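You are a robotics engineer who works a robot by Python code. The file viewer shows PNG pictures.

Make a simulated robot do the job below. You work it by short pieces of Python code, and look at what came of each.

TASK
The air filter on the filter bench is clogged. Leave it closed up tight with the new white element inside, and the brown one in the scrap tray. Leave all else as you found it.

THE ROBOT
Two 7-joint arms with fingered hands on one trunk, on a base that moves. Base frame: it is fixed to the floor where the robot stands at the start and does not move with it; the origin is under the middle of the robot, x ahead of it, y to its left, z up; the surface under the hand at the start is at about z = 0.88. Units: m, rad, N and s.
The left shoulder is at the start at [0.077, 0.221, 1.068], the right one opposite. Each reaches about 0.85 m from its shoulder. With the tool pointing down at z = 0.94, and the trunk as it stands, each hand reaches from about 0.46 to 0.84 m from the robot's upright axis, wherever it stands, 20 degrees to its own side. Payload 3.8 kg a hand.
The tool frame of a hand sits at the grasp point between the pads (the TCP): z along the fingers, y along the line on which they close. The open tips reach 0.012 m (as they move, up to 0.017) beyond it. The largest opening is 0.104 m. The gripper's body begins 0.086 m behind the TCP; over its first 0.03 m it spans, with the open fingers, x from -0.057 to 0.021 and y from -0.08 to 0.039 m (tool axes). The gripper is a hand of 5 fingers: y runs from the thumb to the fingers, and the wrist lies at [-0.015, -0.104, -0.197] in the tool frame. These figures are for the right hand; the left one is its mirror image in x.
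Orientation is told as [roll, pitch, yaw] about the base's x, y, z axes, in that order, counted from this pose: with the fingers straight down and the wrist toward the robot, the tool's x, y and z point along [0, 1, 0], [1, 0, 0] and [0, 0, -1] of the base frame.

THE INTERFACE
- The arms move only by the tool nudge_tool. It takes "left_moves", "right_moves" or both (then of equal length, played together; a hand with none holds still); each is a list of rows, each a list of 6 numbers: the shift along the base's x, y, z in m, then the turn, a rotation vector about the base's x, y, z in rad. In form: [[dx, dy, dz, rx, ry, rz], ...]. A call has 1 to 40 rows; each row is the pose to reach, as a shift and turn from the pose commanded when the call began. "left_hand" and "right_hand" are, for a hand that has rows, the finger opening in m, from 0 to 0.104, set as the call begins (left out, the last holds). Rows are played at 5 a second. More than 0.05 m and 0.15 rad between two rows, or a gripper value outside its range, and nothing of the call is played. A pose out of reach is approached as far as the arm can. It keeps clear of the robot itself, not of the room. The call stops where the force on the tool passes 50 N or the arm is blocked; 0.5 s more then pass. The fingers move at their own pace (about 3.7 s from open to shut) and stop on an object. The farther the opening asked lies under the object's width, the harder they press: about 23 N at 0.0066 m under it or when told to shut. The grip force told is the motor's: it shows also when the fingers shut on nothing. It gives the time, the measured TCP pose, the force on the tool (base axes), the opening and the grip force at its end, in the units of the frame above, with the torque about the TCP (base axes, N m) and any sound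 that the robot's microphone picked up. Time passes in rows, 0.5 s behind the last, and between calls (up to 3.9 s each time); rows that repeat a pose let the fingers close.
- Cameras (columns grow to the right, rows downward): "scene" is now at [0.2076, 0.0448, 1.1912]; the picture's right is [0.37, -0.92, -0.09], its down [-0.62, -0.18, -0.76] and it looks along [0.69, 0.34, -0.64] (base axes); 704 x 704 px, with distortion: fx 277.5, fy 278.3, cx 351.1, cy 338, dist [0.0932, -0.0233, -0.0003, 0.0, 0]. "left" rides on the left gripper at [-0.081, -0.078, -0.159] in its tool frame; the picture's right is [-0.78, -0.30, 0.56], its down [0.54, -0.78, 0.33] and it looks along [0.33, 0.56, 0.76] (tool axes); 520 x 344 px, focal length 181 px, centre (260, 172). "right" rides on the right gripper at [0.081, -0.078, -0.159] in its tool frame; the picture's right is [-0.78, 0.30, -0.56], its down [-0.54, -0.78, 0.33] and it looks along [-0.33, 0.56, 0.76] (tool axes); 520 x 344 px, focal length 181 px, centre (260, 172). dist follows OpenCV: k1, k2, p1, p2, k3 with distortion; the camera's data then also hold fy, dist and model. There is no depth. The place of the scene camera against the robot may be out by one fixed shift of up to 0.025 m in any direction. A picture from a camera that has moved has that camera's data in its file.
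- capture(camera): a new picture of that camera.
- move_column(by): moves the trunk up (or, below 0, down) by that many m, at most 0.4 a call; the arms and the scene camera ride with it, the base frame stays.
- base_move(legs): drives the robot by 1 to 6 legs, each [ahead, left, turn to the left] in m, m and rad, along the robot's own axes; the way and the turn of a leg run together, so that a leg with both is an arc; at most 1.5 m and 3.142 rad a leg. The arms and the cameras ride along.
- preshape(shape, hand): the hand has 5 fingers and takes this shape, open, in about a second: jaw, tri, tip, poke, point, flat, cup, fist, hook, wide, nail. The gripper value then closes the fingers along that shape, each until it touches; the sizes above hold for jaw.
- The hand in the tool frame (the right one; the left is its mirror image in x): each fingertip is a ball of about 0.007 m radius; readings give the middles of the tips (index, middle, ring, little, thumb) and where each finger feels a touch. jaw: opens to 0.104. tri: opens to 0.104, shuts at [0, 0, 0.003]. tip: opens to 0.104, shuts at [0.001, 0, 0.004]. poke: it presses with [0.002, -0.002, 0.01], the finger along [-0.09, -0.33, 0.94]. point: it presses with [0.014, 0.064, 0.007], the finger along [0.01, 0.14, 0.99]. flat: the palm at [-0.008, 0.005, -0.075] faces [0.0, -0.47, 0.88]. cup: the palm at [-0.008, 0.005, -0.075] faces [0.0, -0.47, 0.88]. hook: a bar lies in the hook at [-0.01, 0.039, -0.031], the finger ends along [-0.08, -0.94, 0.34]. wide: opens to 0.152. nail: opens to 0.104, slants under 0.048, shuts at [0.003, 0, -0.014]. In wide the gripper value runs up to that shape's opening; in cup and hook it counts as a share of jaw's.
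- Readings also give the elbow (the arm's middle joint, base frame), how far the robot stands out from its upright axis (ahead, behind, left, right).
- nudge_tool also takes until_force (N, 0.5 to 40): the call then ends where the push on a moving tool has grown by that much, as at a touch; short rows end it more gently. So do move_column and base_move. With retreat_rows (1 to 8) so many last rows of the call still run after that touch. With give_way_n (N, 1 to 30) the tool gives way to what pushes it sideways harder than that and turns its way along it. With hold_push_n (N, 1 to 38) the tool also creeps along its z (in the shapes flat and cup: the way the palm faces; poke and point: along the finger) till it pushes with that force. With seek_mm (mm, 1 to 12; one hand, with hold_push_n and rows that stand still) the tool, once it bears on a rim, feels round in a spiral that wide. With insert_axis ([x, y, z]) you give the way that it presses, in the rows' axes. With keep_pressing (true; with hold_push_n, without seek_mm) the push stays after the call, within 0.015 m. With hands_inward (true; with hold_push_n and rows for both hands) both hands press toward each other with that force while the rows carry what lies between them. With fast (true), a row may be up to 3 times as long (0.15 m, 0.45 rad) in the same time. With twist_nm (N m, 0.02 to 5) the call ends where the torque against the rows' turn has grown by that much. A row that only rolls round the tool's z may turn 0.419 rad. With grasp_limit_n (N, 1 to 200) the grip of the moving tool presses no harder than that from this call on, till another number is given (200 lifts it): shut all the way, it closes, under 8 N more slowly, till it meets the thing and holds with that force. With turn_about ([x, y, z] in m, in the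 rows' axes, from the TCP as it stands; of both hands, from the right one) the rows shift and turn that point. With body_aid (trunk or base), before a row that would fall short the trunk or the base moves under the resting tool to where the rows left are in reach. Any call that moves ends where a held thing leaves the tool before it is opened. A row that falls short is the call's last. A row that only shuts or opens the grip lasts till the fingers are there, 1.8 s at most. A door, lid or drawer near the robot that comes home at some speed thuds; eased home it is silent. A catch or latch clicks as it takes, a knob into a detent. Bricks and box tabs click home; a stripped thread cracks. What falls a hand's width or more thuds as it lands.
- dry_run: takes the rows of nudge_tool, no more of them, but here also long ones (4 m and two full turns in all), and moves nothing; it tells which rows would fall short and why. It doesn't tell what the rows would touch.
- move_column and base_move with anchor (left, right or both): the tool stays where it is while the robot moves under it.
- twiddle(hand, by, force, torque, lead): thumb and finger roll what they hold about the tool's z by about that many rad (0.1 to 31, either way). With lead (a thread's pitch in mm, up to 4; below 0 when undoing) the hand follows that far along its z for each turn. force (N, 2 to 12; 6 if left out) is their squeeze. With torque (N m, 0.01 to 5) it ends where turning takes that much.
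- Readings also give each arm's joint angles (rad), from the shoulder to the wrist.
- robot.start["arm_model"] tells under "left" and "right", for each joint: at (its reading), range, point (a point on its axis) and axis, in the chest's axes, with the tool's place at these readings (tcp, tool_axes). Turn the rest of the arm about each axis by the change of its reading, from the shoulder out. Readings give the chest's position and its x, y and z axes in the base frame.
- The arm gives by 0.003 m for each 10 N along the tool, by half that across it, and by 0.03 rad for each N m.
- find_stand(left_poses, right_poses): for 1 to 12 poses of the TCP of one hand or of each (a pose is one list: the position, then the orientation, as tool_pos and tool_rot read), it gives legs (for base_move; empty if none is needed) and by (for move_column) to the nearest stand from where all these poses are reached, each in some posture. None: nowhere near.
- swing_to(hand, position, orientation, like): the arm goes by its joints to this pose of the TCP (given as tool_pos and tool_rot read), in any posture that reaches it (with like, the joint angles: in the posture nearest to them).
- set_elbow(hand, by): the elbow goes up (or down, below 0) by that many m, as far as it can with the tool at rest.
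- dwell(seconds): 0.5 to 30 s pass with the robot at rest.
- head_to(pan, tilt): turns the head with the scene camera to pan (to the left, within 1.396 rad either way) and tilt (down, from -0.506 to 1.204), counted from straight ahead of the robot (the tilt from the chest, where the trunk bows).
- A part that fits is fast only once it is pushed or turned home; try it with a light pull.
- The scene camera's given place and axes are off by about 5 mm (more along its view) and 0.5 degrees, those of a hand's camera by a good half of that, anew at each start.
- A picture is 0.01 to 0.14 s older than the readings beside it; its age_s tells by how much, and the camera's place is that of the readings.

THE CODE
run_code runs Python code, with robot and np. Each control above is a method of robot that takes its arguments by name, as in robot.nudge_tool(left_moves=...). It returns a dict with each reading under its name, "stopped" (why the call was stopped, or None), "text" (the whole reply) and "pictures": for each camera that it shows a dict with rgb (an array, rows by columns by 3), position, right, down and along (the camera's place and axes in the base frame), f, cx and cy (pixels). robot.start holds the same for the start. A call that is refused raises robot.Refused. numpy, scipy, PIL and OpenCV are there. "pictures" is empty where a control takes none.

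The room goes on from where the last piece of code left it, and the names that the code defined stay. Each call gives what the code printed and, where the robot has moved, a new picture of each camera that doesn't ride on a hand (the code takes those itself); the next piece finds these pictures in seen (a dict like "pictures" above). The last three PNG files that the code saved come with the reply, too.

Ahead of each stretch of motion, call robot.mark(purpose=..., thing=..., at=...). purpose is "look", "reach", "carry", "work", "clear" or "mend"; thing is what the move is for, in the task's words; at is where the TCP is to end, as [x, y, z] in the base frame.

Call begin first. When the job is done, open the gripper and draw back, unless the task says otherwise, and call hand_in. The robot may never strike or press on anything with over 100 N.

Request:
begin()

```text
The code runs in /workdir/runs/start0.
t: 0.0
left_tool_pos: [0.3982, 0.4446, 1.101]
left_tool_rot: [0.001, -0.001, -0.002]
left_force: [0.1, 0.2, 0.6]
left_ft_torque: [-0.02, -0.04, -0.02]
left_opening: 0.1037
left_grasp_force: 0.1
left_shape: jaw
left_fingertips: [[-0.0056, 0.0582, 0.0029], [0.0103, 0.0588, 0.0045], [0.0282, 0.0597, 0.0005], [0.0437, 0.0565, -0.0182], [-0.0005, -0.0595, 0.0019]]
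left_joint angles: [0.524, 1.333, 0.658, 1.963, 1.468, -1.918, 0.257]
left_elbow: [0.1119, 0.5105, 1.0266]
right_tool_pos: [0.4869, 0.0217, 1.171]
right_tool_rot: [-0.001, -0.001, 0.001]
right_force: [0.2, 0.3, 0.0]
right_ft_torque: [0.03, 0.0, -0.04]
right_opening: 0.1035
right_grasp_force: 0.0
right_shape: jaw
right_fingertips: [[0.0058, 0.058, 0.0034], [-0.0111, 0.0595, 0.0043], [-0.0274, 0.0594, 0.0009], [-0.0429, 0.0573, -0.0193], [0.0005, -0.0593, 0.0021]]
right_joint angles: [2.176, 0.243, -1.075, 1.555, -1.871, 1.977, -1.958]
right_elbow: [0.3403, -0.2652, 1.1834]
trunk travel left (down, up): [-0.155, 0.301]
robot x, y, heading: [-0.0024, -0.0033, -0.001]
stands out: [0.562, 0.316, 0.574, 0.338]
chest position: [0.0363, 0.0003, 1.0767]
chest axes: [[0.972, 0.0, -0.235], [0.0, 1.0, -0.0001], [0.235, 0.0001, 0.972]]
head pan, tilt: [0.393, 0.48]
at 0 s; pictures: scene
```

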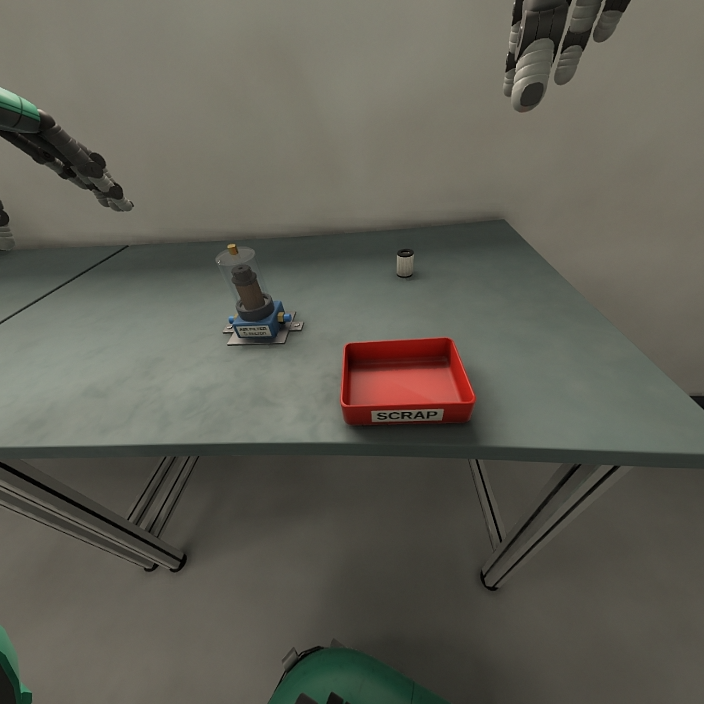

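```python
from PIL import Image
import cv2, json
s=robot.start
print(s.keys())
p=s['pictures']['scene']
print({k:v for k,v in p.items() if k!='rgb'})
print(s['arm_model'])
def crop(p,box,scale,name):
    im=Image.fromarray(p['rgb']).crop(box)
    im=im.resize((int(im.width*scale),int(im.height*scale)),Image.BICUBIC)
    im.save(name)
crop(p,(200,230,320,360),8,'a.png')
l=robot.capture(camera='left'); r=robot.capture(camera='right')
print(l['text'])
Image.fromarray(l['pictures']['left']['rgb']).resize((1040,688)).save('l.png')
Image.fromarray(r['pictures']['right']['rgb']).resize((1040,688)).save('r.png')
```

```text
dict_keys(['stopped', 'text', 't', 'left_tool_pos', 'left_tool_rot', 'left_force', 'left_ft_torque', 'left_opening', 'left_grasp_force', 'left_shape', 'left_fingertips', 'left_joint angles', 'left_elbow', 'right_tool_pos', 'right_tool_rot', 'right_force', 'right_ft_torque', 'right_opening', 'right_grasp_force', 'right_shape', 'right_fingertips', 'right_joint angles', 'right_elbow', 'trunk travel left (down, up)', 'robot x, y, heading', 'stands out', 'chest position', 'chest axes', 'head pan, tilt', 'pictures', 'arm_model'])
{'position': array([0.2076, 0.0448, 1.1912]), 'right': array([ 0.3722, -0.9238, -0.0899]), 'down': array([-0.6231, -0.1769, -0.7619]), 'along': array([ 0.6879,  0.3396, -0.6414]), 'f': 277.5, 'cx': 351.1, 'cy': 338.0, 'fy': 278.3, 'dist': array([ 0.0932, -0.0233, -0.0003,  0.    ,  0.    ]), 'model': 'radial', 'age_s': 0.045}
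{'left': {'at': [0.52273, 1.33396, 0.65816, 1.96262, 1.46869, -1.91847, 0.25691], 'range': [[-1.15192, 2.96706], [-0.40143, 2.56563], [-2.56563, 2.56563], [0.03491, 2.51327], [-2.86234, 2.86234], [-2.00713, 2.00713], [-3.00197, 3.00197]], 'point': [[0.0397, 0.1519, 0.0002], [0.0396, 0.221, 0.0002], [0.0499, 0.3061, -0.0176], [0.0854, 0.5091, -0.0322], [0.1259, 0.5122, 0.069], [0.196, 0.459, 0.2739], [0.2384, 0.4589, 0.239]], 'axis': [[0.0, -1.0, -0.0001], [0.8663, 0.0, 0.4995], [-0.1172, -0.9721, 0.2031], [0.9141, -0.1856, -0.3607], [-0.3141, 0.2388, -0.9189], [-0.162, -0.9671, -0.1959], [-0.7725, 0.0008, 0.6351]], 'slides': [False, False, False, False, False, False, False], 'tcp': [0.3438, 0.4438, 0.1067], 'tool_axes': [[0.0007, 1.0, -0.0004], [0.9721, -0.0006, 0.2347], [0.2347, -0.0005, -0.9721]]}, 'right': {'at': [2.17677, 0.24225, -1.07512, 1.55544, -1.87029, 1.97746, -1.95843], 'range': [[-1.15192, 2.96706], [-0.40143, 2.56563], [-2.56563, 2.56563], [0.03491, 2.51327], [-2.86234, 2.86234], [-2.00713, 2.00713], [-3.00197, 3.00197]], 'point': [[0.0397, -0.1522, 0.0002], [0.0397, -0.2212, 0.0002], [0.1096, -0.2423, 0.0486], [0.2698, -0.266, 0.1768], [0.2845, -0.1843, 0.2475], [0.2654, 0.0053, 0.3633], [0.3079, 0.0053, 0.3284]], 'axis': [[0.0, -1.0, -0.0001], [0.5697, 0.0001, -0.8218], [0.7978, -0.2399, 0.5531], [-0.5949, -0.4618, 0.6579], [-0.0853, 0.8502, 0.5196], [-0.5881, 0.378, -0.715], [0.7724, 0.0004, -0.6352]], 'slides': [False, False, False, False, False, False, False], 'tcp': [0.4132, 0.0204, 0.1961], 'tool_axes': [[-0.0003, 1.0, 0.0001], [0.9721, 0.0003, 0.2346], [0.2346, 0.0002, -0.9721]]}}
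taken
at 0 s; pictures: a.png, l.png, r.png
```

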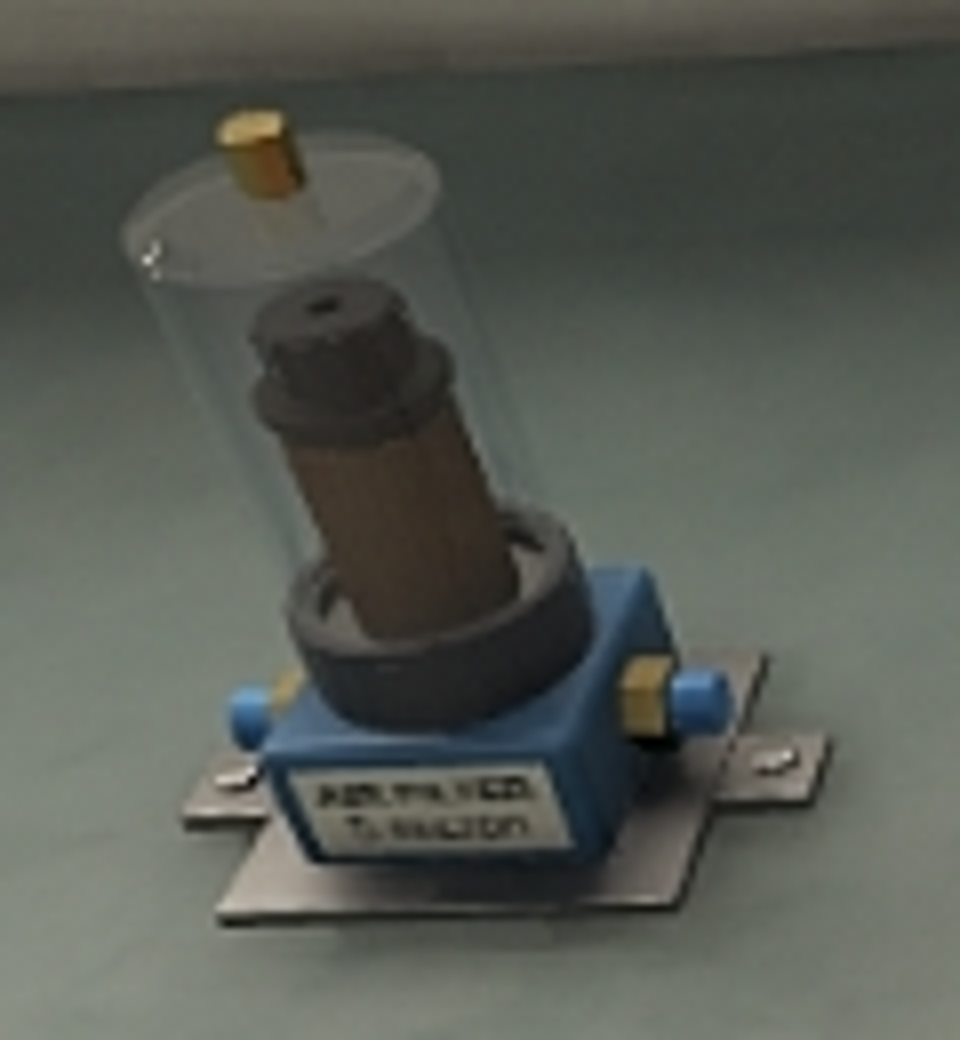

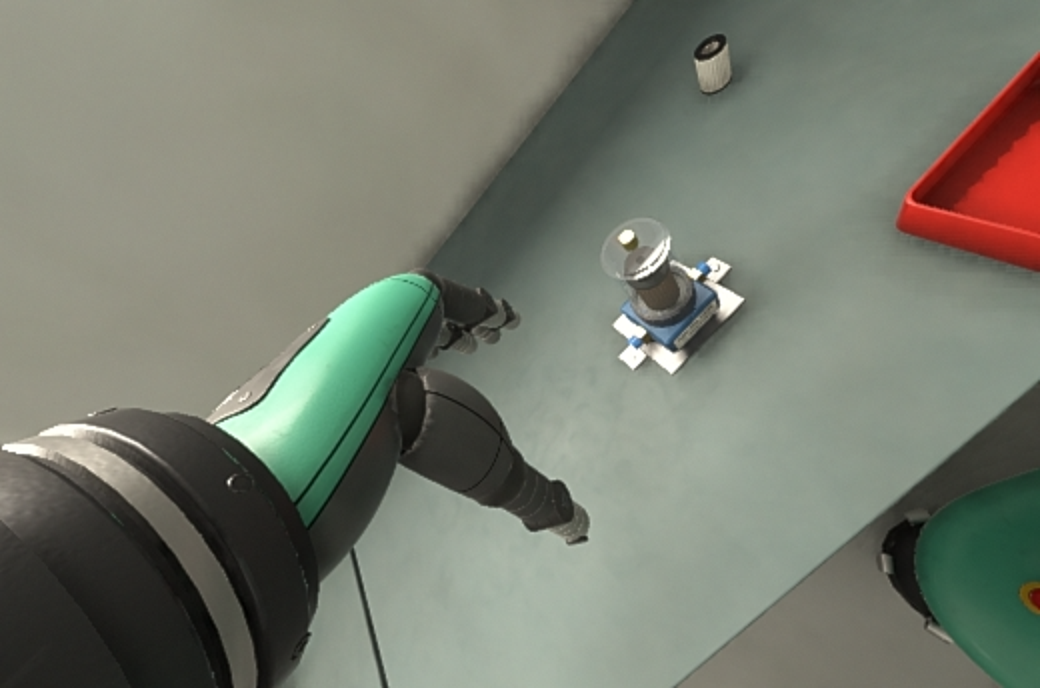

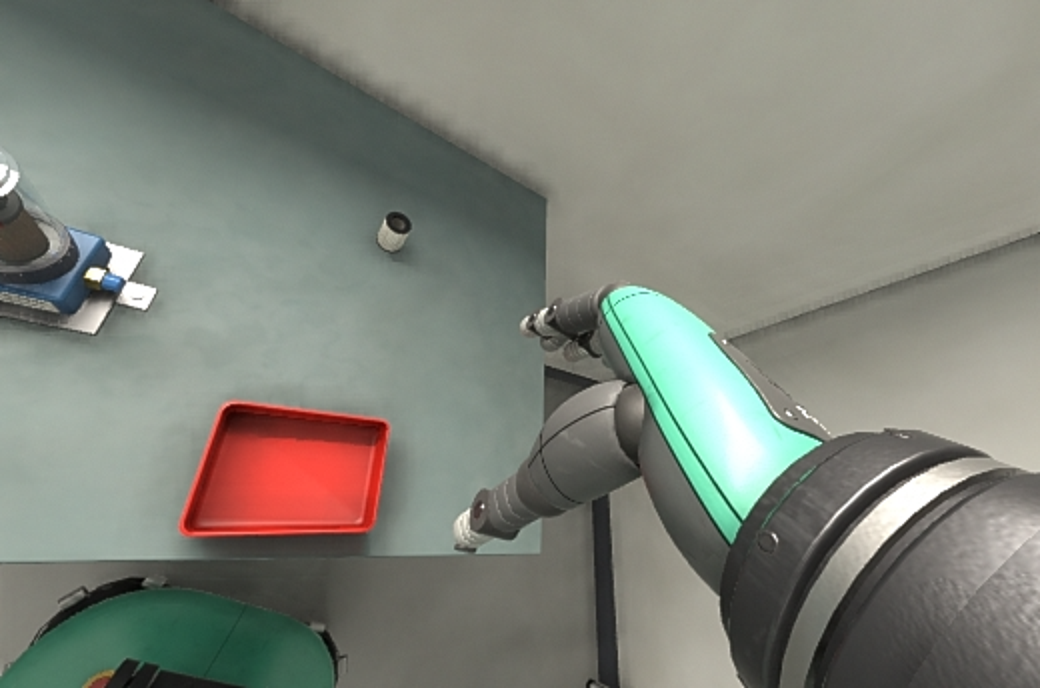

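```python
from scipy.spatial.transform import Rotation as Rot
PS0=p; PL0=l['pictures']['left']; PR0=r['pictures']['right']
for q in (PL0,PR0): print({k:v for k,v in q.items() if k!='rgb'})
def Kd(p):
    K=np.array([[p['f'],0,p['cx']],[0,p.get('fy',p['f']),p['cy']],[0,0,1.]])
    d=np.array(p.get('dist',np.zeros(5)),float)
    return K,d
def Rc(p): return np.array([p['right'],p['down'],p['along']],float)
def ray(p,uv):
    K,d=Kd(p)
    x=cv2.undistortPoints(np.array([[uv]],float),K,d)[0,0]
    v=Rc(p).T@np.array([x[0],x[1],1.]); return np.array(p['position'],float),v/np.linalg.norm(v)
def proj(p,X):
    K,d=Kd(p); X=np.atleast_2d(np.array(X,float))
    Xc=(X-np.array(p['position']))@Rc(p).T
    return cv2.projectPoints(Xc,np.zeros(3),np.zeros(3),K,d)[0][:,0]
def onz(p,uv,z):
    o,v=ray(p,uv); return o+v*(z-o[2])/v[2]
def tri(obs):
    A=np.zeros((3,3));b=np.zeros(3)
    for p,uv in obs:
        o,v=ray(p,uv);M=np.eye(3)-np.outer(v,v);A+=M;b+=M@o
    X=np.linalg.solve(A,b)
    return X,[np.round(proj(p,X)[0]-uv,1) for p,uv in obs]
def crop(p,box,scale,name,pts=None,grid=None):
    from PIL import ImageDraw
    im=Image.fromarray(p['rgb']).crop(box)
    im=im.resize((int(im.width*scale),int(im.height*scale)),Image.BICUBIC)
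    d=ImageDraw.Draw(im)
    if pts is not None:
        for u,v in pts:
            x=(u+0.5-box[0])*scale;y=(v+0.5-box[1])*scale
            d.ellipse((x-1.2,y-1.2,x+1.2,y+1.2),fill=(255,0,255))
    if grid:
        for u in range((box[0]//grid+1)*grid,box[2],grid):
            x=(u+0.5-box[0])*scale; d.line((x,0,x,8),fill=(255,255,0)); d.text((x+2,8),str(u),fill=(255,255,0))
        for v in range((box[1]//grid+1)*grid,box[3],grid):
            y=(v+0.5-box[1])*scale; d.line((0,y,8,y),fill=(255,255,0)); d.text((10,y-4),str(v),fill=(255,255,0))
    im.save(name); return im
crop(PL0,(285,95,385,195),10,'a.png')
crop(PR0,(0,70,100,180),9,'b.png')
crop(PS0,(380,235,430,290),16,'c.png')
```

```text
{'position': array([0.318 , 0.3627, 1.2595]), 'right': array([-0.2978, -0.7764, -0.5554]), 'down': array([-0.7763,  0.5356, -0.3325]), 'along': array([ 0.5557,  0.3321, -0.7622]), 'f': 181.1, 'cx': 260.0, 'cy': 172.0, 'age_s': 0.025}
{'position': array([0.407 , 0.1012, 1.3299]), 'right': array([ 0.2962, -0.7758,  0.5571]), 'down': array([-0.7773, -0.5348, -0.3315]), 'along': array([ 0.5551, -0.3348, -0.7615]), 'f': 181.1, 'cx': 260.0, 'cy': 172.0, 'age_s': 0.043}
at 0 s; pictures: a.png, b.png, c.png
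```

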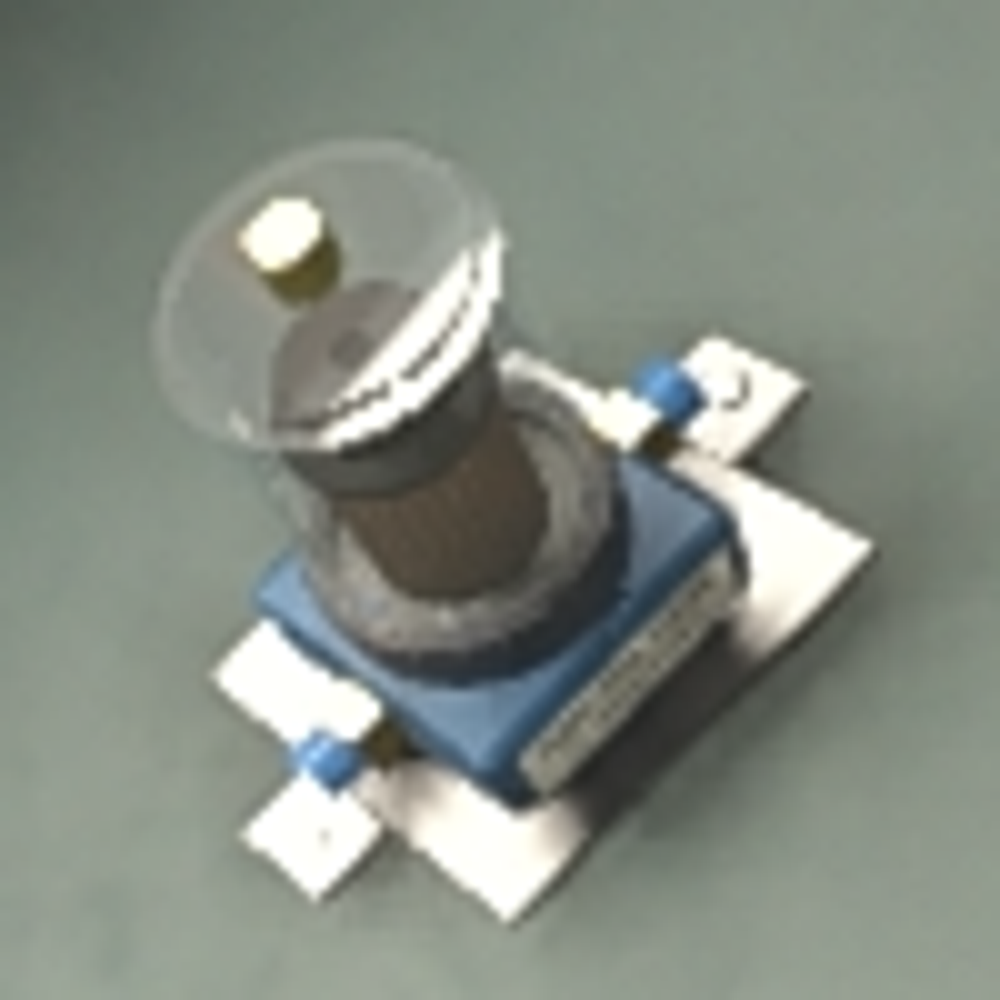

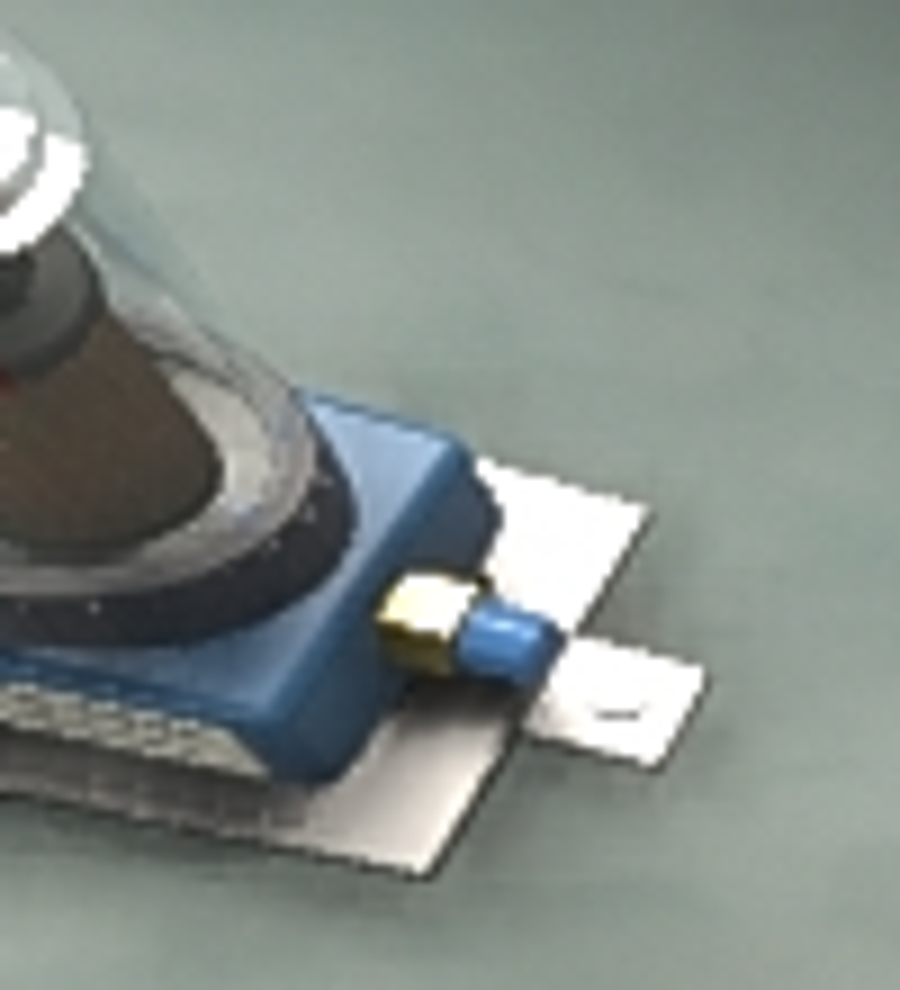

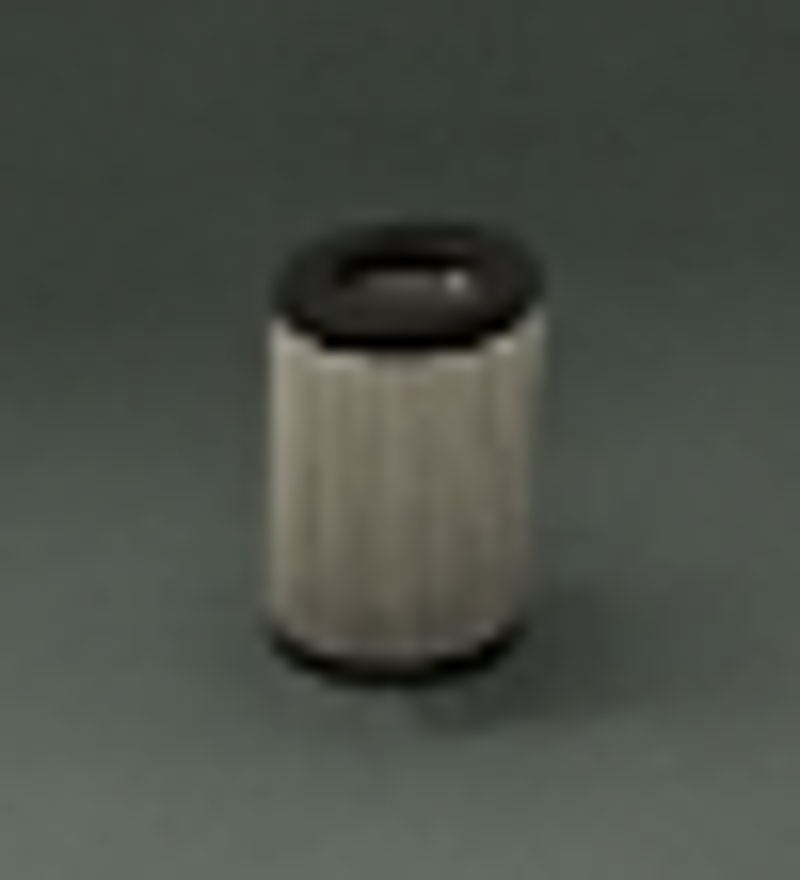

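```python
def cp(box,sc,x,y): return (box[0]+x/sc-0.5, box[1]+y/sc-0.5)
S=lambda x,y:cp((200,230),8,x,y); L=lambda x,y:cp((285,95),10,x,y); R_=lambda x,y:cp((0,70),9,x,y)
feat={
 'plate FR':[(PS0,S(680,905)),(PL0,L(875,545)),(PR0,R_(428,875))],
 'plate FL':[(PS0,S(215,915)),(PL0,L(510,922))],
 'plate BR':[(PS0,S(768,652)),(PR0,R_(650,508))],
 'tab R front':[(PS0,S(812,799)),(PL0,L(808,385)),(PR0,R_(657,767))],
 'tab R back':[(PS0,S(832,735)),(PL0,L(715,337)),(PR0,R_(708,668))],
 'tab L front':[(PS0,S(181,817)),(PL0,L(318,902))],
 'brass top':[(PS0,S(252,127)),(PL0,L(283,233))],
 'nut top':[(PS0,S(323,305)),(PL0,L(352,348))],
}
for k,v in feat.items():
    X,e=tri(v);print(k,np.round(X,4),e)
    if len(v)==3: print('   hands only',tri(v[1:]))
crop(PL0,(335,5,380,55),16,'a.png')
crop(PR0,(175,95,220,140),16,'b.png')
```

```text
plate FR [0.4747 0.2891 0.9042] [array([4.4, 1. ]), array([ 0.9, -0.3]), array([-7., -2.])]
   hands only (array([0.47993693, 0.28722607, 0.89017565]), [array([0.7, 0.3]), array([ 0.2, -0.7])])
plate FL [0.4411 0.3812 0.912 ] [array([ 1.1, -1.1]), array([0.3, 1.2])]
plate BR [0.5519 0.3113 0.9115] [array([4.5, 0.2]), array([-6.3, -1.5])]
tab R front [0.5103 0.2789 0.9055] [array([4.1, 1.3]), array([ 0.8, -0.7]), array([-6.3, -2.3])]
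   hands only (array([0.51685755, 0.27675399, 0.8901874 ]), [array([0.6, 0.3]), array([ 0.2, -0.7])])
tab R back [0.5313 0.2857 0.906 ] [array([4. , 1.2]), array([ 0.3, -0.8]), array([-6.1, -1.8])]
   hands only (array([0.53837855, 0.28375804, 0.89137867]), [array([0.2, 0.1]), array([ 0.1, -0.2])])
tab L front [0.4637 0.4097 0.9131] [array([ 0.9, -0.9]), array([0.2, 1. ])]
brass top [0.492  0.3494 1.0538] [array([ 0.3, -0.5]), array([0.1, 0.5])]
nut top [0.4926 0.3494 1.0215] [array([ 0.4, -0.6]), array([0.1, 0.7])]
at 0 s; pictures: a.png, b.png
```

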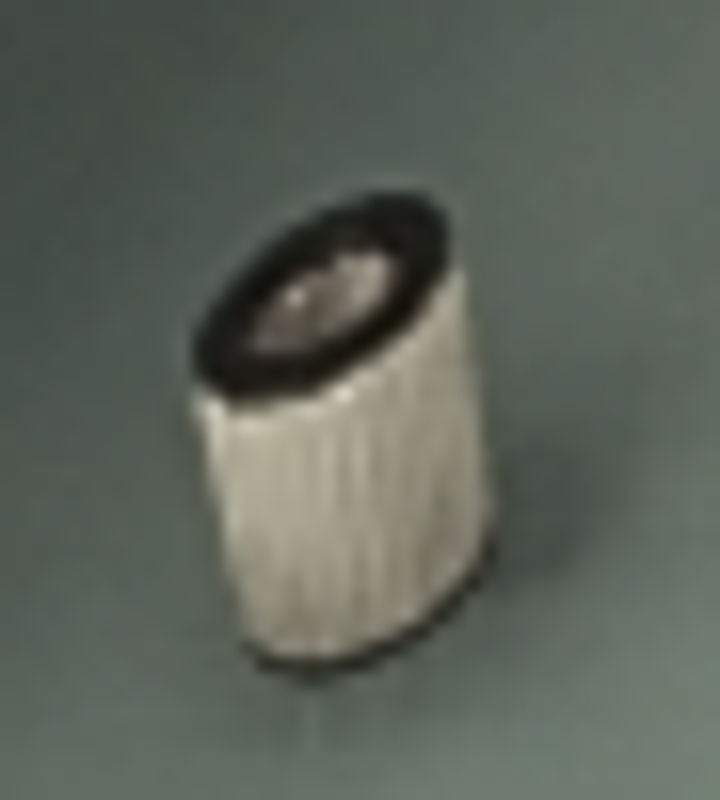

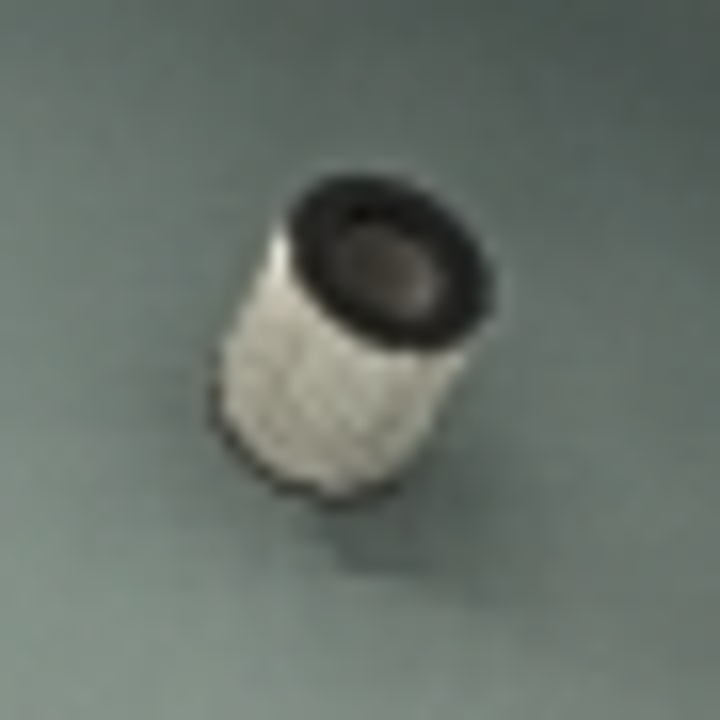

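```python
crop(PS0,(330,325,490,435),6,'a.png')
crop(PR0,(80,190,210,280),7,'b.png')
crop(PS0,(480,0,640,230),4,'c.png')
```

```text
at 0 s; pictures: a.png, b.png, c.png
```

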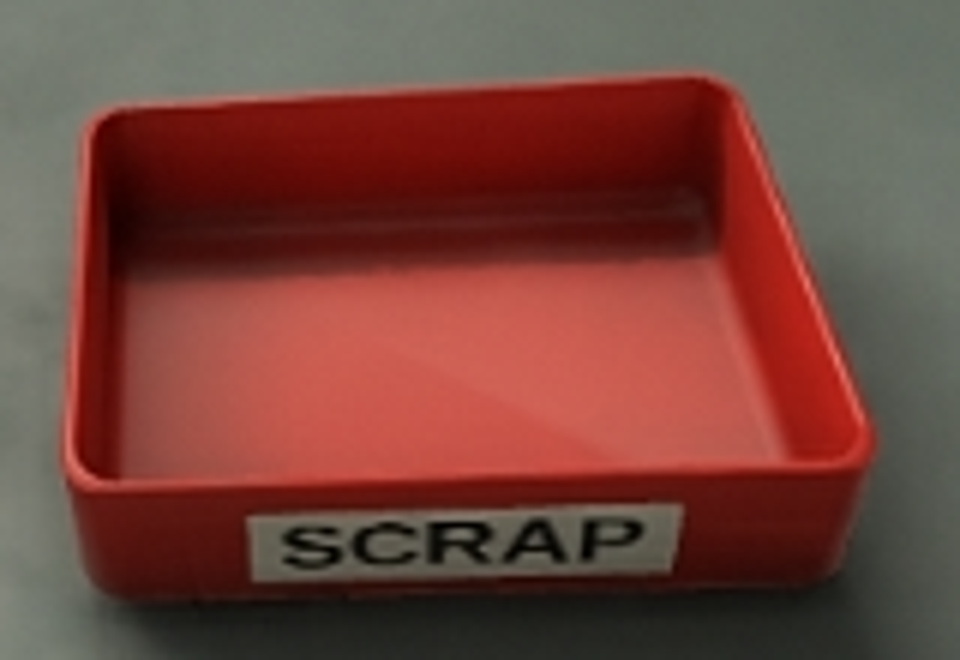

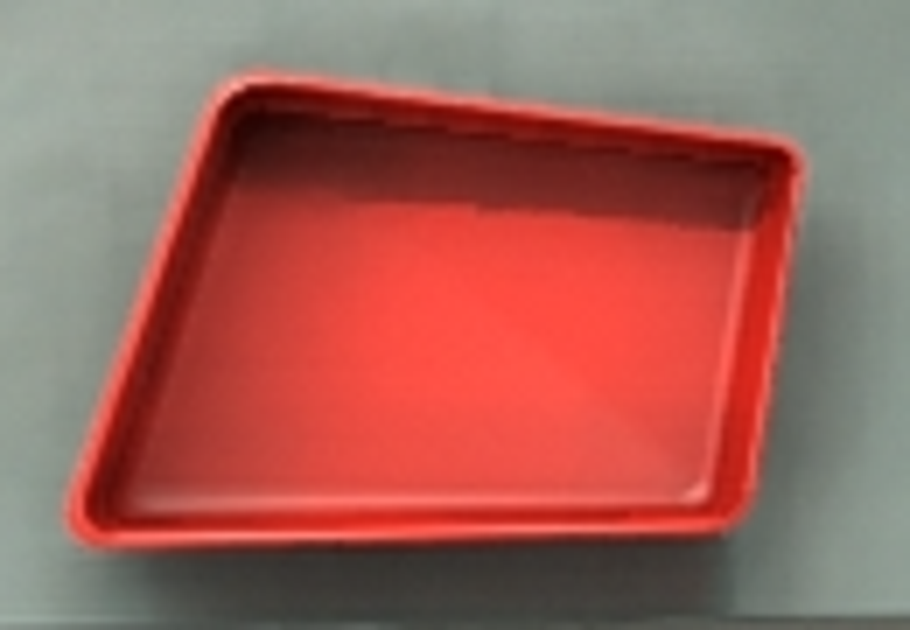

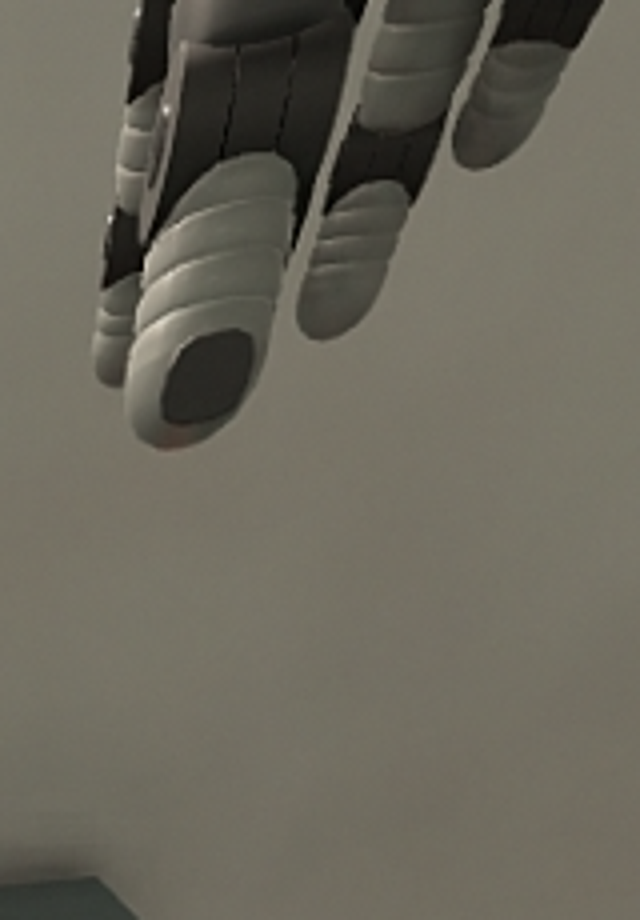

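```python
R0=np.array([[0,1,0],[1,0,0],[0,0,-1.]]).T
def toolR(rpy): return Rot.from_euler('xyz',rpy).as_matrix()@R0
def tips(st,h):
    return np.array(st[h+'_tool_pos'])+np.array(st[h+'_fingertips'])@toolR(st[h+'_tool_rot']).T
tr=tips(s,'right'); tl=tips(s,'left')
print(proj(PS0,tr)); print(proj(PS0,tl))
crop(PS0,(0,150,150,270),6,'a.png',pts=proj(PS0,tl),grid=10)
crop(PL0,(200,130,320,290),6,'b.png',pts=proj(PL0,tl),grid=10)
crop(PR0,(200,130,320,290),6,'c.png',pts=proj(PR0,tr),grid=10)
```

```text
[[527.62885439 104.67433845]
 [551.92021188 102.97550653]
 [579.22881853  93.95013478]
 [620.10886532  51.83084013]
 [548.00903995 119.32618396]]
[[140.08075582 214.19236207]
 [132.27201797 214.64732557]
 [120.94721256 210.21408186]
 [ 99.64986026 193.91970565]
 [ 22.63186713 251.1521333 ]]
at 0 s; pictures: a.png, b.png, c.png
```

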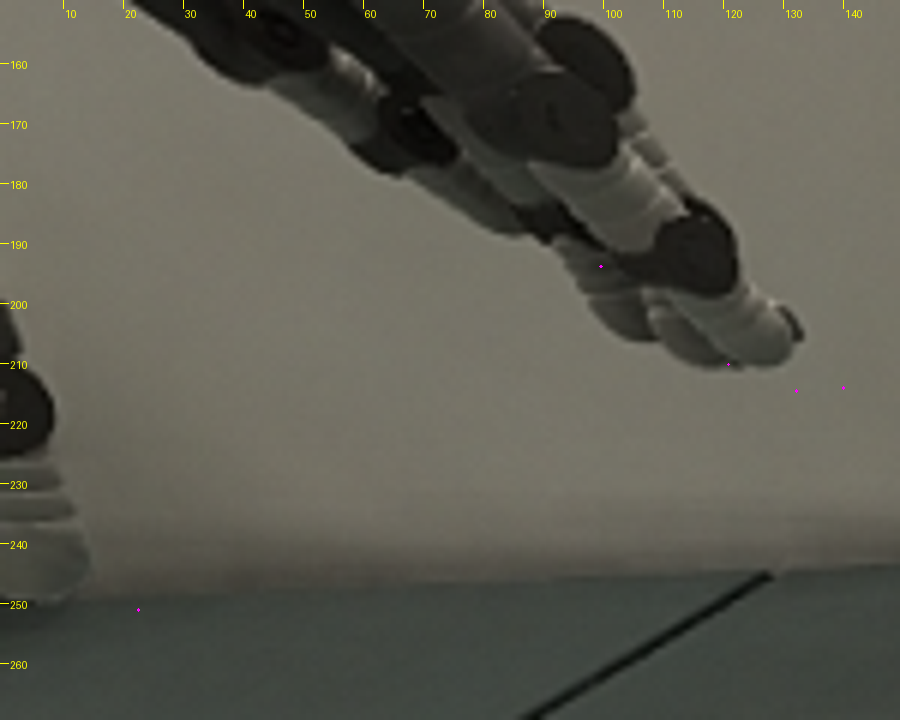

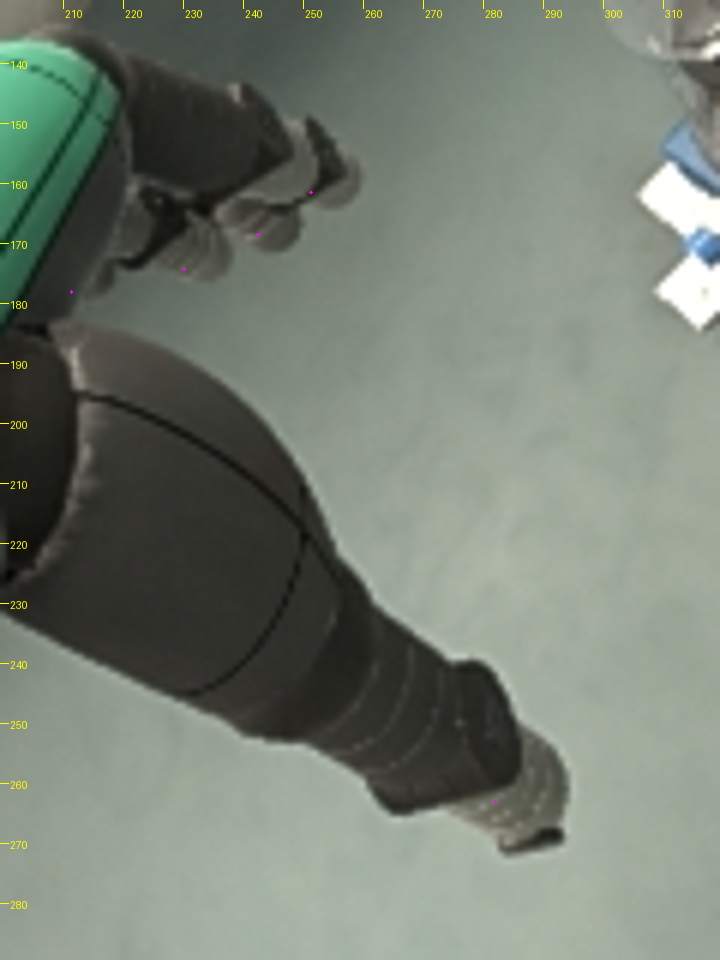

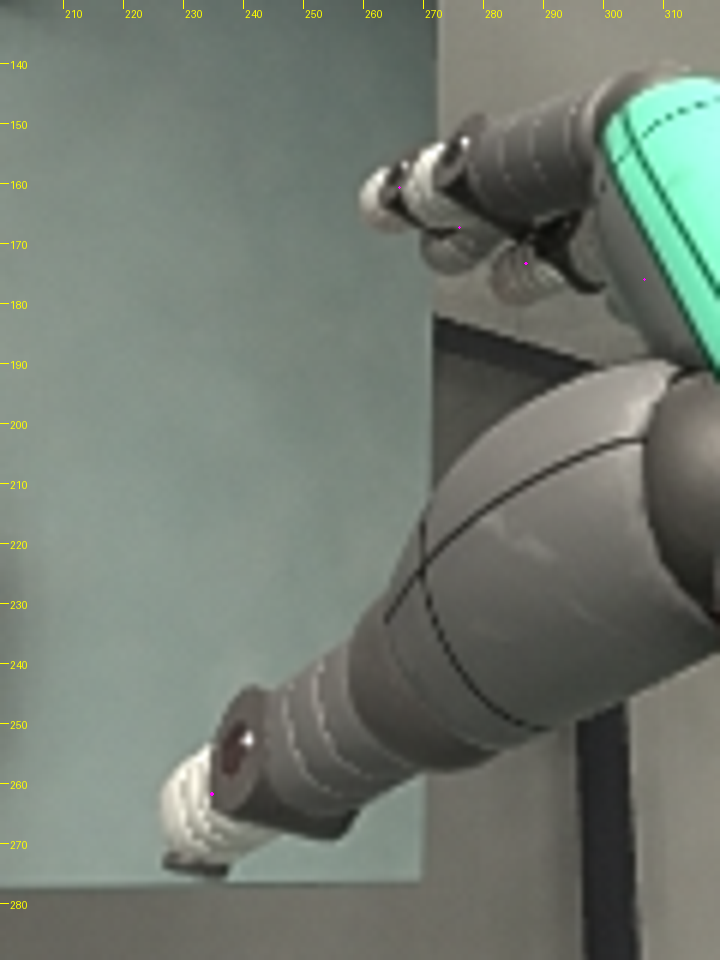

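```python
from scipy.optimize import least_squares
PS0['cam']='scene';PL0['cam']='left';PR0['cam']='right'
CAL={c:np.zeros(6) for c in ('scene','left','right')}
def corr(p,cal=None):
    c=(cal or CAL)[p['cam']]
    R=Rc(p); U,_,Vt=np.linalg.svd(R); R=U@Vt
    q=dict(p); q['position']=np.array(p['position'])+R.T@c[:3]
    R2=Rot.from_rotvec(c[3:]).as_matrix().T@R
    q['right'],q['down'],q['along']=R2
    return q
feat['white top']=[(PS0,cp((380,235),16,408,279)),(PL0,cp((335,5),16,322,294)),(PR0,cp((175,95),16,392,259))]
T=lambda x,y:cp((330,325),6,x,y); TR=lambda x,y:cp((80,190),7,x,y)
feat['tray BL']=[(PS0,T(96,118)),(PR0,TR(231,82)),(PL0,(451.5,100))]
feat['tray BR']=[(PS0,T(725,82)),(PR0,TR(795,146))]
feat['tray FR']=[(PS0,T(866,458)),(PR0,TR(739,524))]
feat['tray FL']=[(PS0,T(76,480)),(PR0,TR(80,533))]
feat['table corner']=[(PS0,cp((480,0),4,95,877)),(PR0,(273,99))]
known=[(PS0,tr[0],(508.5,88.5)),(PS0,tr[2],(562,76)),(PS0,tr[3],(601,33.5)),(PS0,tr[4],(523.5,99.5)),
(PS0,tl[0],(126,205.5)),(PS0,tl[1],(117,206)),(PS0,tl[2],(105,201.5)),(PS0,tl[4],(5.5,243)),
(PL0,tl[0],(254,159)),(PL0,tl[1],(244.5,166.5)),(PL0,tl[2],(232.7,171.3)),(PL0,tl[4],(286.5,260)),
(PR0,tr[0],(264.5,163)),(PR0,tr[1],(274.6,170)),(PR0,tr[2],(286.5,175)),(PR0,tr[4],(233.8,264))]
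planar=['plate FR','plate FL','plate BR','tab R front','tab R back','tab L front']
def BA(verbose=True):
    global CAL
    names=list(feat); cams=list(CAL)
    x0=np.concatenate([CAL[c] for c in cams]+[tri([(corr(p),uv) for p,uv in feat[n]])[0] for n in names])
    def res(x):
        cal={c:x[6*i:6*i+6] for i,c in enumerate(cams)}
        X={n:x[18+3*i:21+3*i] for i,n in enumerate(names)}
        cache={}
        def C(p):
            if id(p) not in cache: cache[id(p)]=corr(p,cal)
            return cache[id(p)]
        out=[cal['scene'][:3]/0.015,cal['scene'][3:]/0.008]
        for c in cams[1:]: out+=[cal[c][:3]/0.003,cal[c][3:]/0.005]
        for n in names:
            for p,uv in feat[n]: out.append((proj(C(p),X[n])[0]-uv)/(0.9 if n.startswith('tray') or n.startswith('table') else 0.4))
        for p,Xk,uv in known: out.append((proj(C(p),Xk)[0]-uv)/1.8)
        z=np.array([X[n][2] for n in planar]); out.append((z-z.mean())/0.0005)
        z=np.array([X[n][2] for n in names if n.startswith('tray')]); out.append((z-z.mean())/0.0005)
        out.append((X['brass top'][:2]-X['nut top'][:2])/0.0005)
        return np.concatenate(out)
    o=least_squares(res,x0,x_scale=0.01,loss='soft_l1')
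    CAL={c:o.x[6*i:6*i+6] for i,c in enumerate(cams)}
    cov=np.linalg.inv(o.jac.T@o.jac); sd=np.sqrt(np.diag(cov))
    X={n:o.x[18+3*i:21+3*i] for i,n in enumerate(names)}
    if verbose:
        for c in cams: print(c,np.round(CAL[c],4))
        for i,n in enumerate(names): print(n,np.round(X[n],4),np.round(sd[18+3*i:21+3*i],4),[np.round(proj(corr(p),X[n])[0]-uv,1).tolist() for p,uv in feat[n]])
        print([np.round(proj(corr(p),Xk)[0]-uv,1).tolist() for p,Xk,uv in known])
    return X
FX=BA()
```

```text
scene [ 0.0128  0.0082  0.0008 -0.007   0.0022  0.0077]
left [-0.003   0.0021 -0.0005 -0.0028 -0.0004 -0.0006]
right [ 0.0015 -0.0025 -0.0017  0.0002 -0.0005  0.001 ]
plate FR [0.4815 0.2905 0.8867] [0.0014 0.0012 0.002 ] [[-0.1, -0.3], [0.2, 0.0], [-0.0, -0.0]]
plate FL [0.451  0.3858 0.8869] [0.0013 0.0016 0.002 ] [[0.1, -0.0], [-0.0, 0.1]]
plate BR [0.5666 0.3184 0.8869] [0.0018 0.0015 0.002 ] [[0.2, 0.1], [-0.1, -0.1]]
tab R front [0.5191 0.28   0.8869] [0.0015 0.0012 0.002 ] [[-0.0, 0.1], [0.1, -0.1], [-0.0, -0.2]]
tab R back [0.5412 0.2872 0.8869] [0.0017 0.0013 0.002 ] [[-0.0, 0.0], [-0.4, -0.1], [0.0, 0.4]]
tab L front [0.4759 0.4167 0.8869] [0.0015 0.0018 0.002 ] [[-0.0, 0.1], [-0.1, -0.1]]
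brass top [0.5078 0.3517 1.0357] [0.0013 0.0012 0.0012] [[0.0, -0.0], [0.0, -0.0]]
nut top [0.5078 0.3517 1.0016] [0.0013 0.0012 0.0014] [[0.0, -0.0], [0.0, 0.0]]
white top [0.7499 0.1528 0.9353] [0.0034 0.001  0.0028] [[-0.1, -0.1], [-0.0, 0.1], [0.1, 0.1]]
tray BL [0.4699 0.1709 0.9217] [0.0016 0.0011 0.002 ] [[-0.2, -0.1], [-0.1, -0.2], [0.2, -0.2]]
tray BR [0.5202 0.0359 0.9217] [0.0024 0.0015 0.0021] [[-0.5, -0.1], [1.1, 0.4]]
tray FR [4.221e-01 5.000e-04 9.218e-01] [0.0018 0.0011 0.0021] [[-0.2, 0.4], [0.4, -0.4]]
tray FL [0.3737 0.1347 0.9218] [0.0014 0.0013 0.002 ] [[0.3, 0.0], [-0.3, -0.1]]
table corner [ 1.0823 -0.0309  0.8879] [0.0178 0.0035 0.0085] [[-0.1, 0.0], [0.1, 0.0]]
[[2.3, 0.6], [-0.4, 1.4], [-0.1, -0.3], [-0.3, -1.3], [-0.5, 0.2], [0.8, 0.3], [1.4, 0.5], [-1.7, -1.1], [-0.1, 0.4], [0.5, -0.1], [-0.1, 1.0], [-1.1, -0.1], [0.4, -0.2], [0.3, -0.6], [-0.6, 0.3], [-0.2, -0.2]]
at 0 s; pictures: none, as the robot has not moved
```

```python
def circ(c,z,r,n=48):
    a=np.linspace(0,2*np.pi,n,endpoint=False)
    return np.c_[c[0]+r*np.cos(a),c[1]+r*np.sin(a),np.full(n,z)]
def fitc(obs,c,z0,r0,freec=False,fixz=False):
    def res(x):
        cc=x[2:4] if freec else c
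        out=[]
        for p,uvs in obs:
            P=proj(corr(p),circ(cc,z0 if fixz else x[0],x[1],720))
            for uv in uvs:
                d=np.linalg.norm(P-uv,axis=1);i=d.argmin();t=P[(i+1)%720]-P[i-1];t/=np.linalg.norm(t)
                out.append(t[0]*(uv[1]-P[i,1])-t[1]*(uv[0]-P[i,0]))
        return out
    o=least_squares(res,[z0,r0]+(list(c[:2]) if freec else []),x_scale=0.001,diff_step=None)
    return np.round(o.x,4),np.round(o.fun,1)
AX=np.array([0.508,0.3518])
print('bowl top',fitc([(PS0,[S(122,235),S(200,163),S(350,130),S(441,180),S(380,243),S(220,287)]),(PL0,[L(152,335),L(230,200),L(380,138),L(502,240),L(250,446)])],AX,1.025,0.028))
print('collar top',fitc([(PS0,[S(287,612),S(400,662),S(530,615),S(572,550),S(530,505)])],AX,0.95,0.03))
print('collar bot',fitc([(PS0,[S(330,705),S(420,730),S(530,700),S(594,630)]),(PL0,[L(450,688),L(560,660),L(628,560)])],AX,0.93,0.03))
print('nut top',fitc([(PS0,[S(250,333),S(290,290),S(360,277),S(403,300),S(330,340)])],AX,1.0,0.014))
print('flange low',fitc([(PS0,[S(258,420),S(330,447),S(410,425),S(455,375)]),(PL0,[L(380,497),L(470,450)])],AX,0.985,0.018))
print('elem bottom',fitc([(PL0,[L(380,575),L(440,601),L(520,570),L(548,520)]),(PR0,[R_(222,470),R_(150,540),R_(50,560)])],AX,0.94,0.017))
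W=FX['white top'];Sw=lambda x,y:cp((380,235),16,x,y)
print('white top',fitc([(PS0,[Sw(273,295),Sw(410,218),Sw(546,275)]),(PL0,[cp((335,5),16,*q) for q in [(192,360),(280,240),(400,187),(452,230)]])],W,0.935,0.017))
print('white bot',fitc([(PS0,[Sw(268,630),Sw(390,688),Sw(480,668),Sw(528,620)]),(PL0,[cp((335,5),16,*q) for q in [(245,650),(310,682),(420,640),(495,545)]])],W,0.885,0.017))
```

```text
bowl top (array([1.0207, 0.0281]), array([ 0.2,  1.4,  1.7, -0. ,  0.5,  1.2, -0.7, -1.3, -0.8, -0.1,  0. ]))
collar top (array([0.94  , 0.0294]), array([-0.2,  0.3,  0.1, -0.3,  0.5]))
collar bot (array([0.922 , 0.0288]), array([-0.1, -0.1,  0. , -0.1,  0. ,  0.4, -0.1]))
nut top (array([1.0004, 0.0142]), array([ 0. , -0. , -0.1,  0.1, -0.2]))
flange low (array([0.9823, 0.0186]), array([ 0.4,  0.3,  0.1, -0.2, -0.4, -0.1]))
elem bottom (array([0.9322, 0.0166]), array([ 0. , -0.8, -0.8, -0.3,  0.4, -0. ,  0.9]))
white top (array([0.9356, 0.017 ]), array([ 0.1, -0. ,  0.1,  0.1, -0.2,  0.2, -0.3]))
white bot (array([0.8876, 0.0173]), array([-0.3,  0.2,  0. ,  0.1,  0.3, -0.1, -0.2, -0.1]))
at 0 s; pictures: none, as the robot has not moved
```

```python
model=np.vstack([circ(AX,1.024,0.0262),circ(AX,0.94,0.029),circ(AX,0.922,0.029),circ(AX,1.001,0.014),circ(AX,0.9825,0.0186)])
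crop(PS0,(200,230,320,360),8,'a.png',pts=proj(corr(PS0),model))
crop(PL0,(285,95,385,195),10,'b.png',pts=proj(corr(PL0),model))
st=s
def dry(h,poses,st_=None):
    q=st_ or st
    p0=np.array(q[h+'_tool_pos']);r0=Rot.from_euler('xyz',q[h+'_tool_rot'])
    rows=[list(np.array(P[:3])-p0)+[0,0,P[3]-q[h+'_tool_rot'][2]] for P in poses]
    return robot.dry_run(**{h+'_moves':rows})
for sign in (1,-1):
    o=dry('left',[[*AX,1.10,0],[*AX,1.005,0]]+[[*AX,1.005,sign*a] for a in np.arange(0.3,3.1,0.3)]); print(sign,o['text'])
```

```text
1 left hand would fall short: row 11, 12 (row 11: joint 2, 6 at its end (1 is at the shoulder); short by 0.003 m and 0.14 rad; another posture of the arm reaches the last pose; with body_aid the robot looks for a place from which the rows are in reach)
left fingertips at the last pose, as now bent (base frame): [[0.451, 0.365, 1.001], [0.447, 0.349, 1.0], [0.444, 0.332, 1.004], [0.445, 0.317, 1.023], [0.566, 0.343, 1.002]]
-1 left hand would fall short: row 12 (row 12: joint 2, 6 at its end (1 is at the shoulder); short by 0.002 m and 0.314 rad; another posture of the arm reaches the last pose; with body_aid the robot looks for a place from which the rows are in reach)
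left fingertips at the last pose, as now bent (base frame): [[0.449, 0.349, 1.001], [0.451, 0.332, 1.0], [0.452, 0.315, 1.004], [0.457, 0.3, 1.023], [0.566, 0.36, 1.002]]
at 0 s; pictures: scene, a.png, b.png
```

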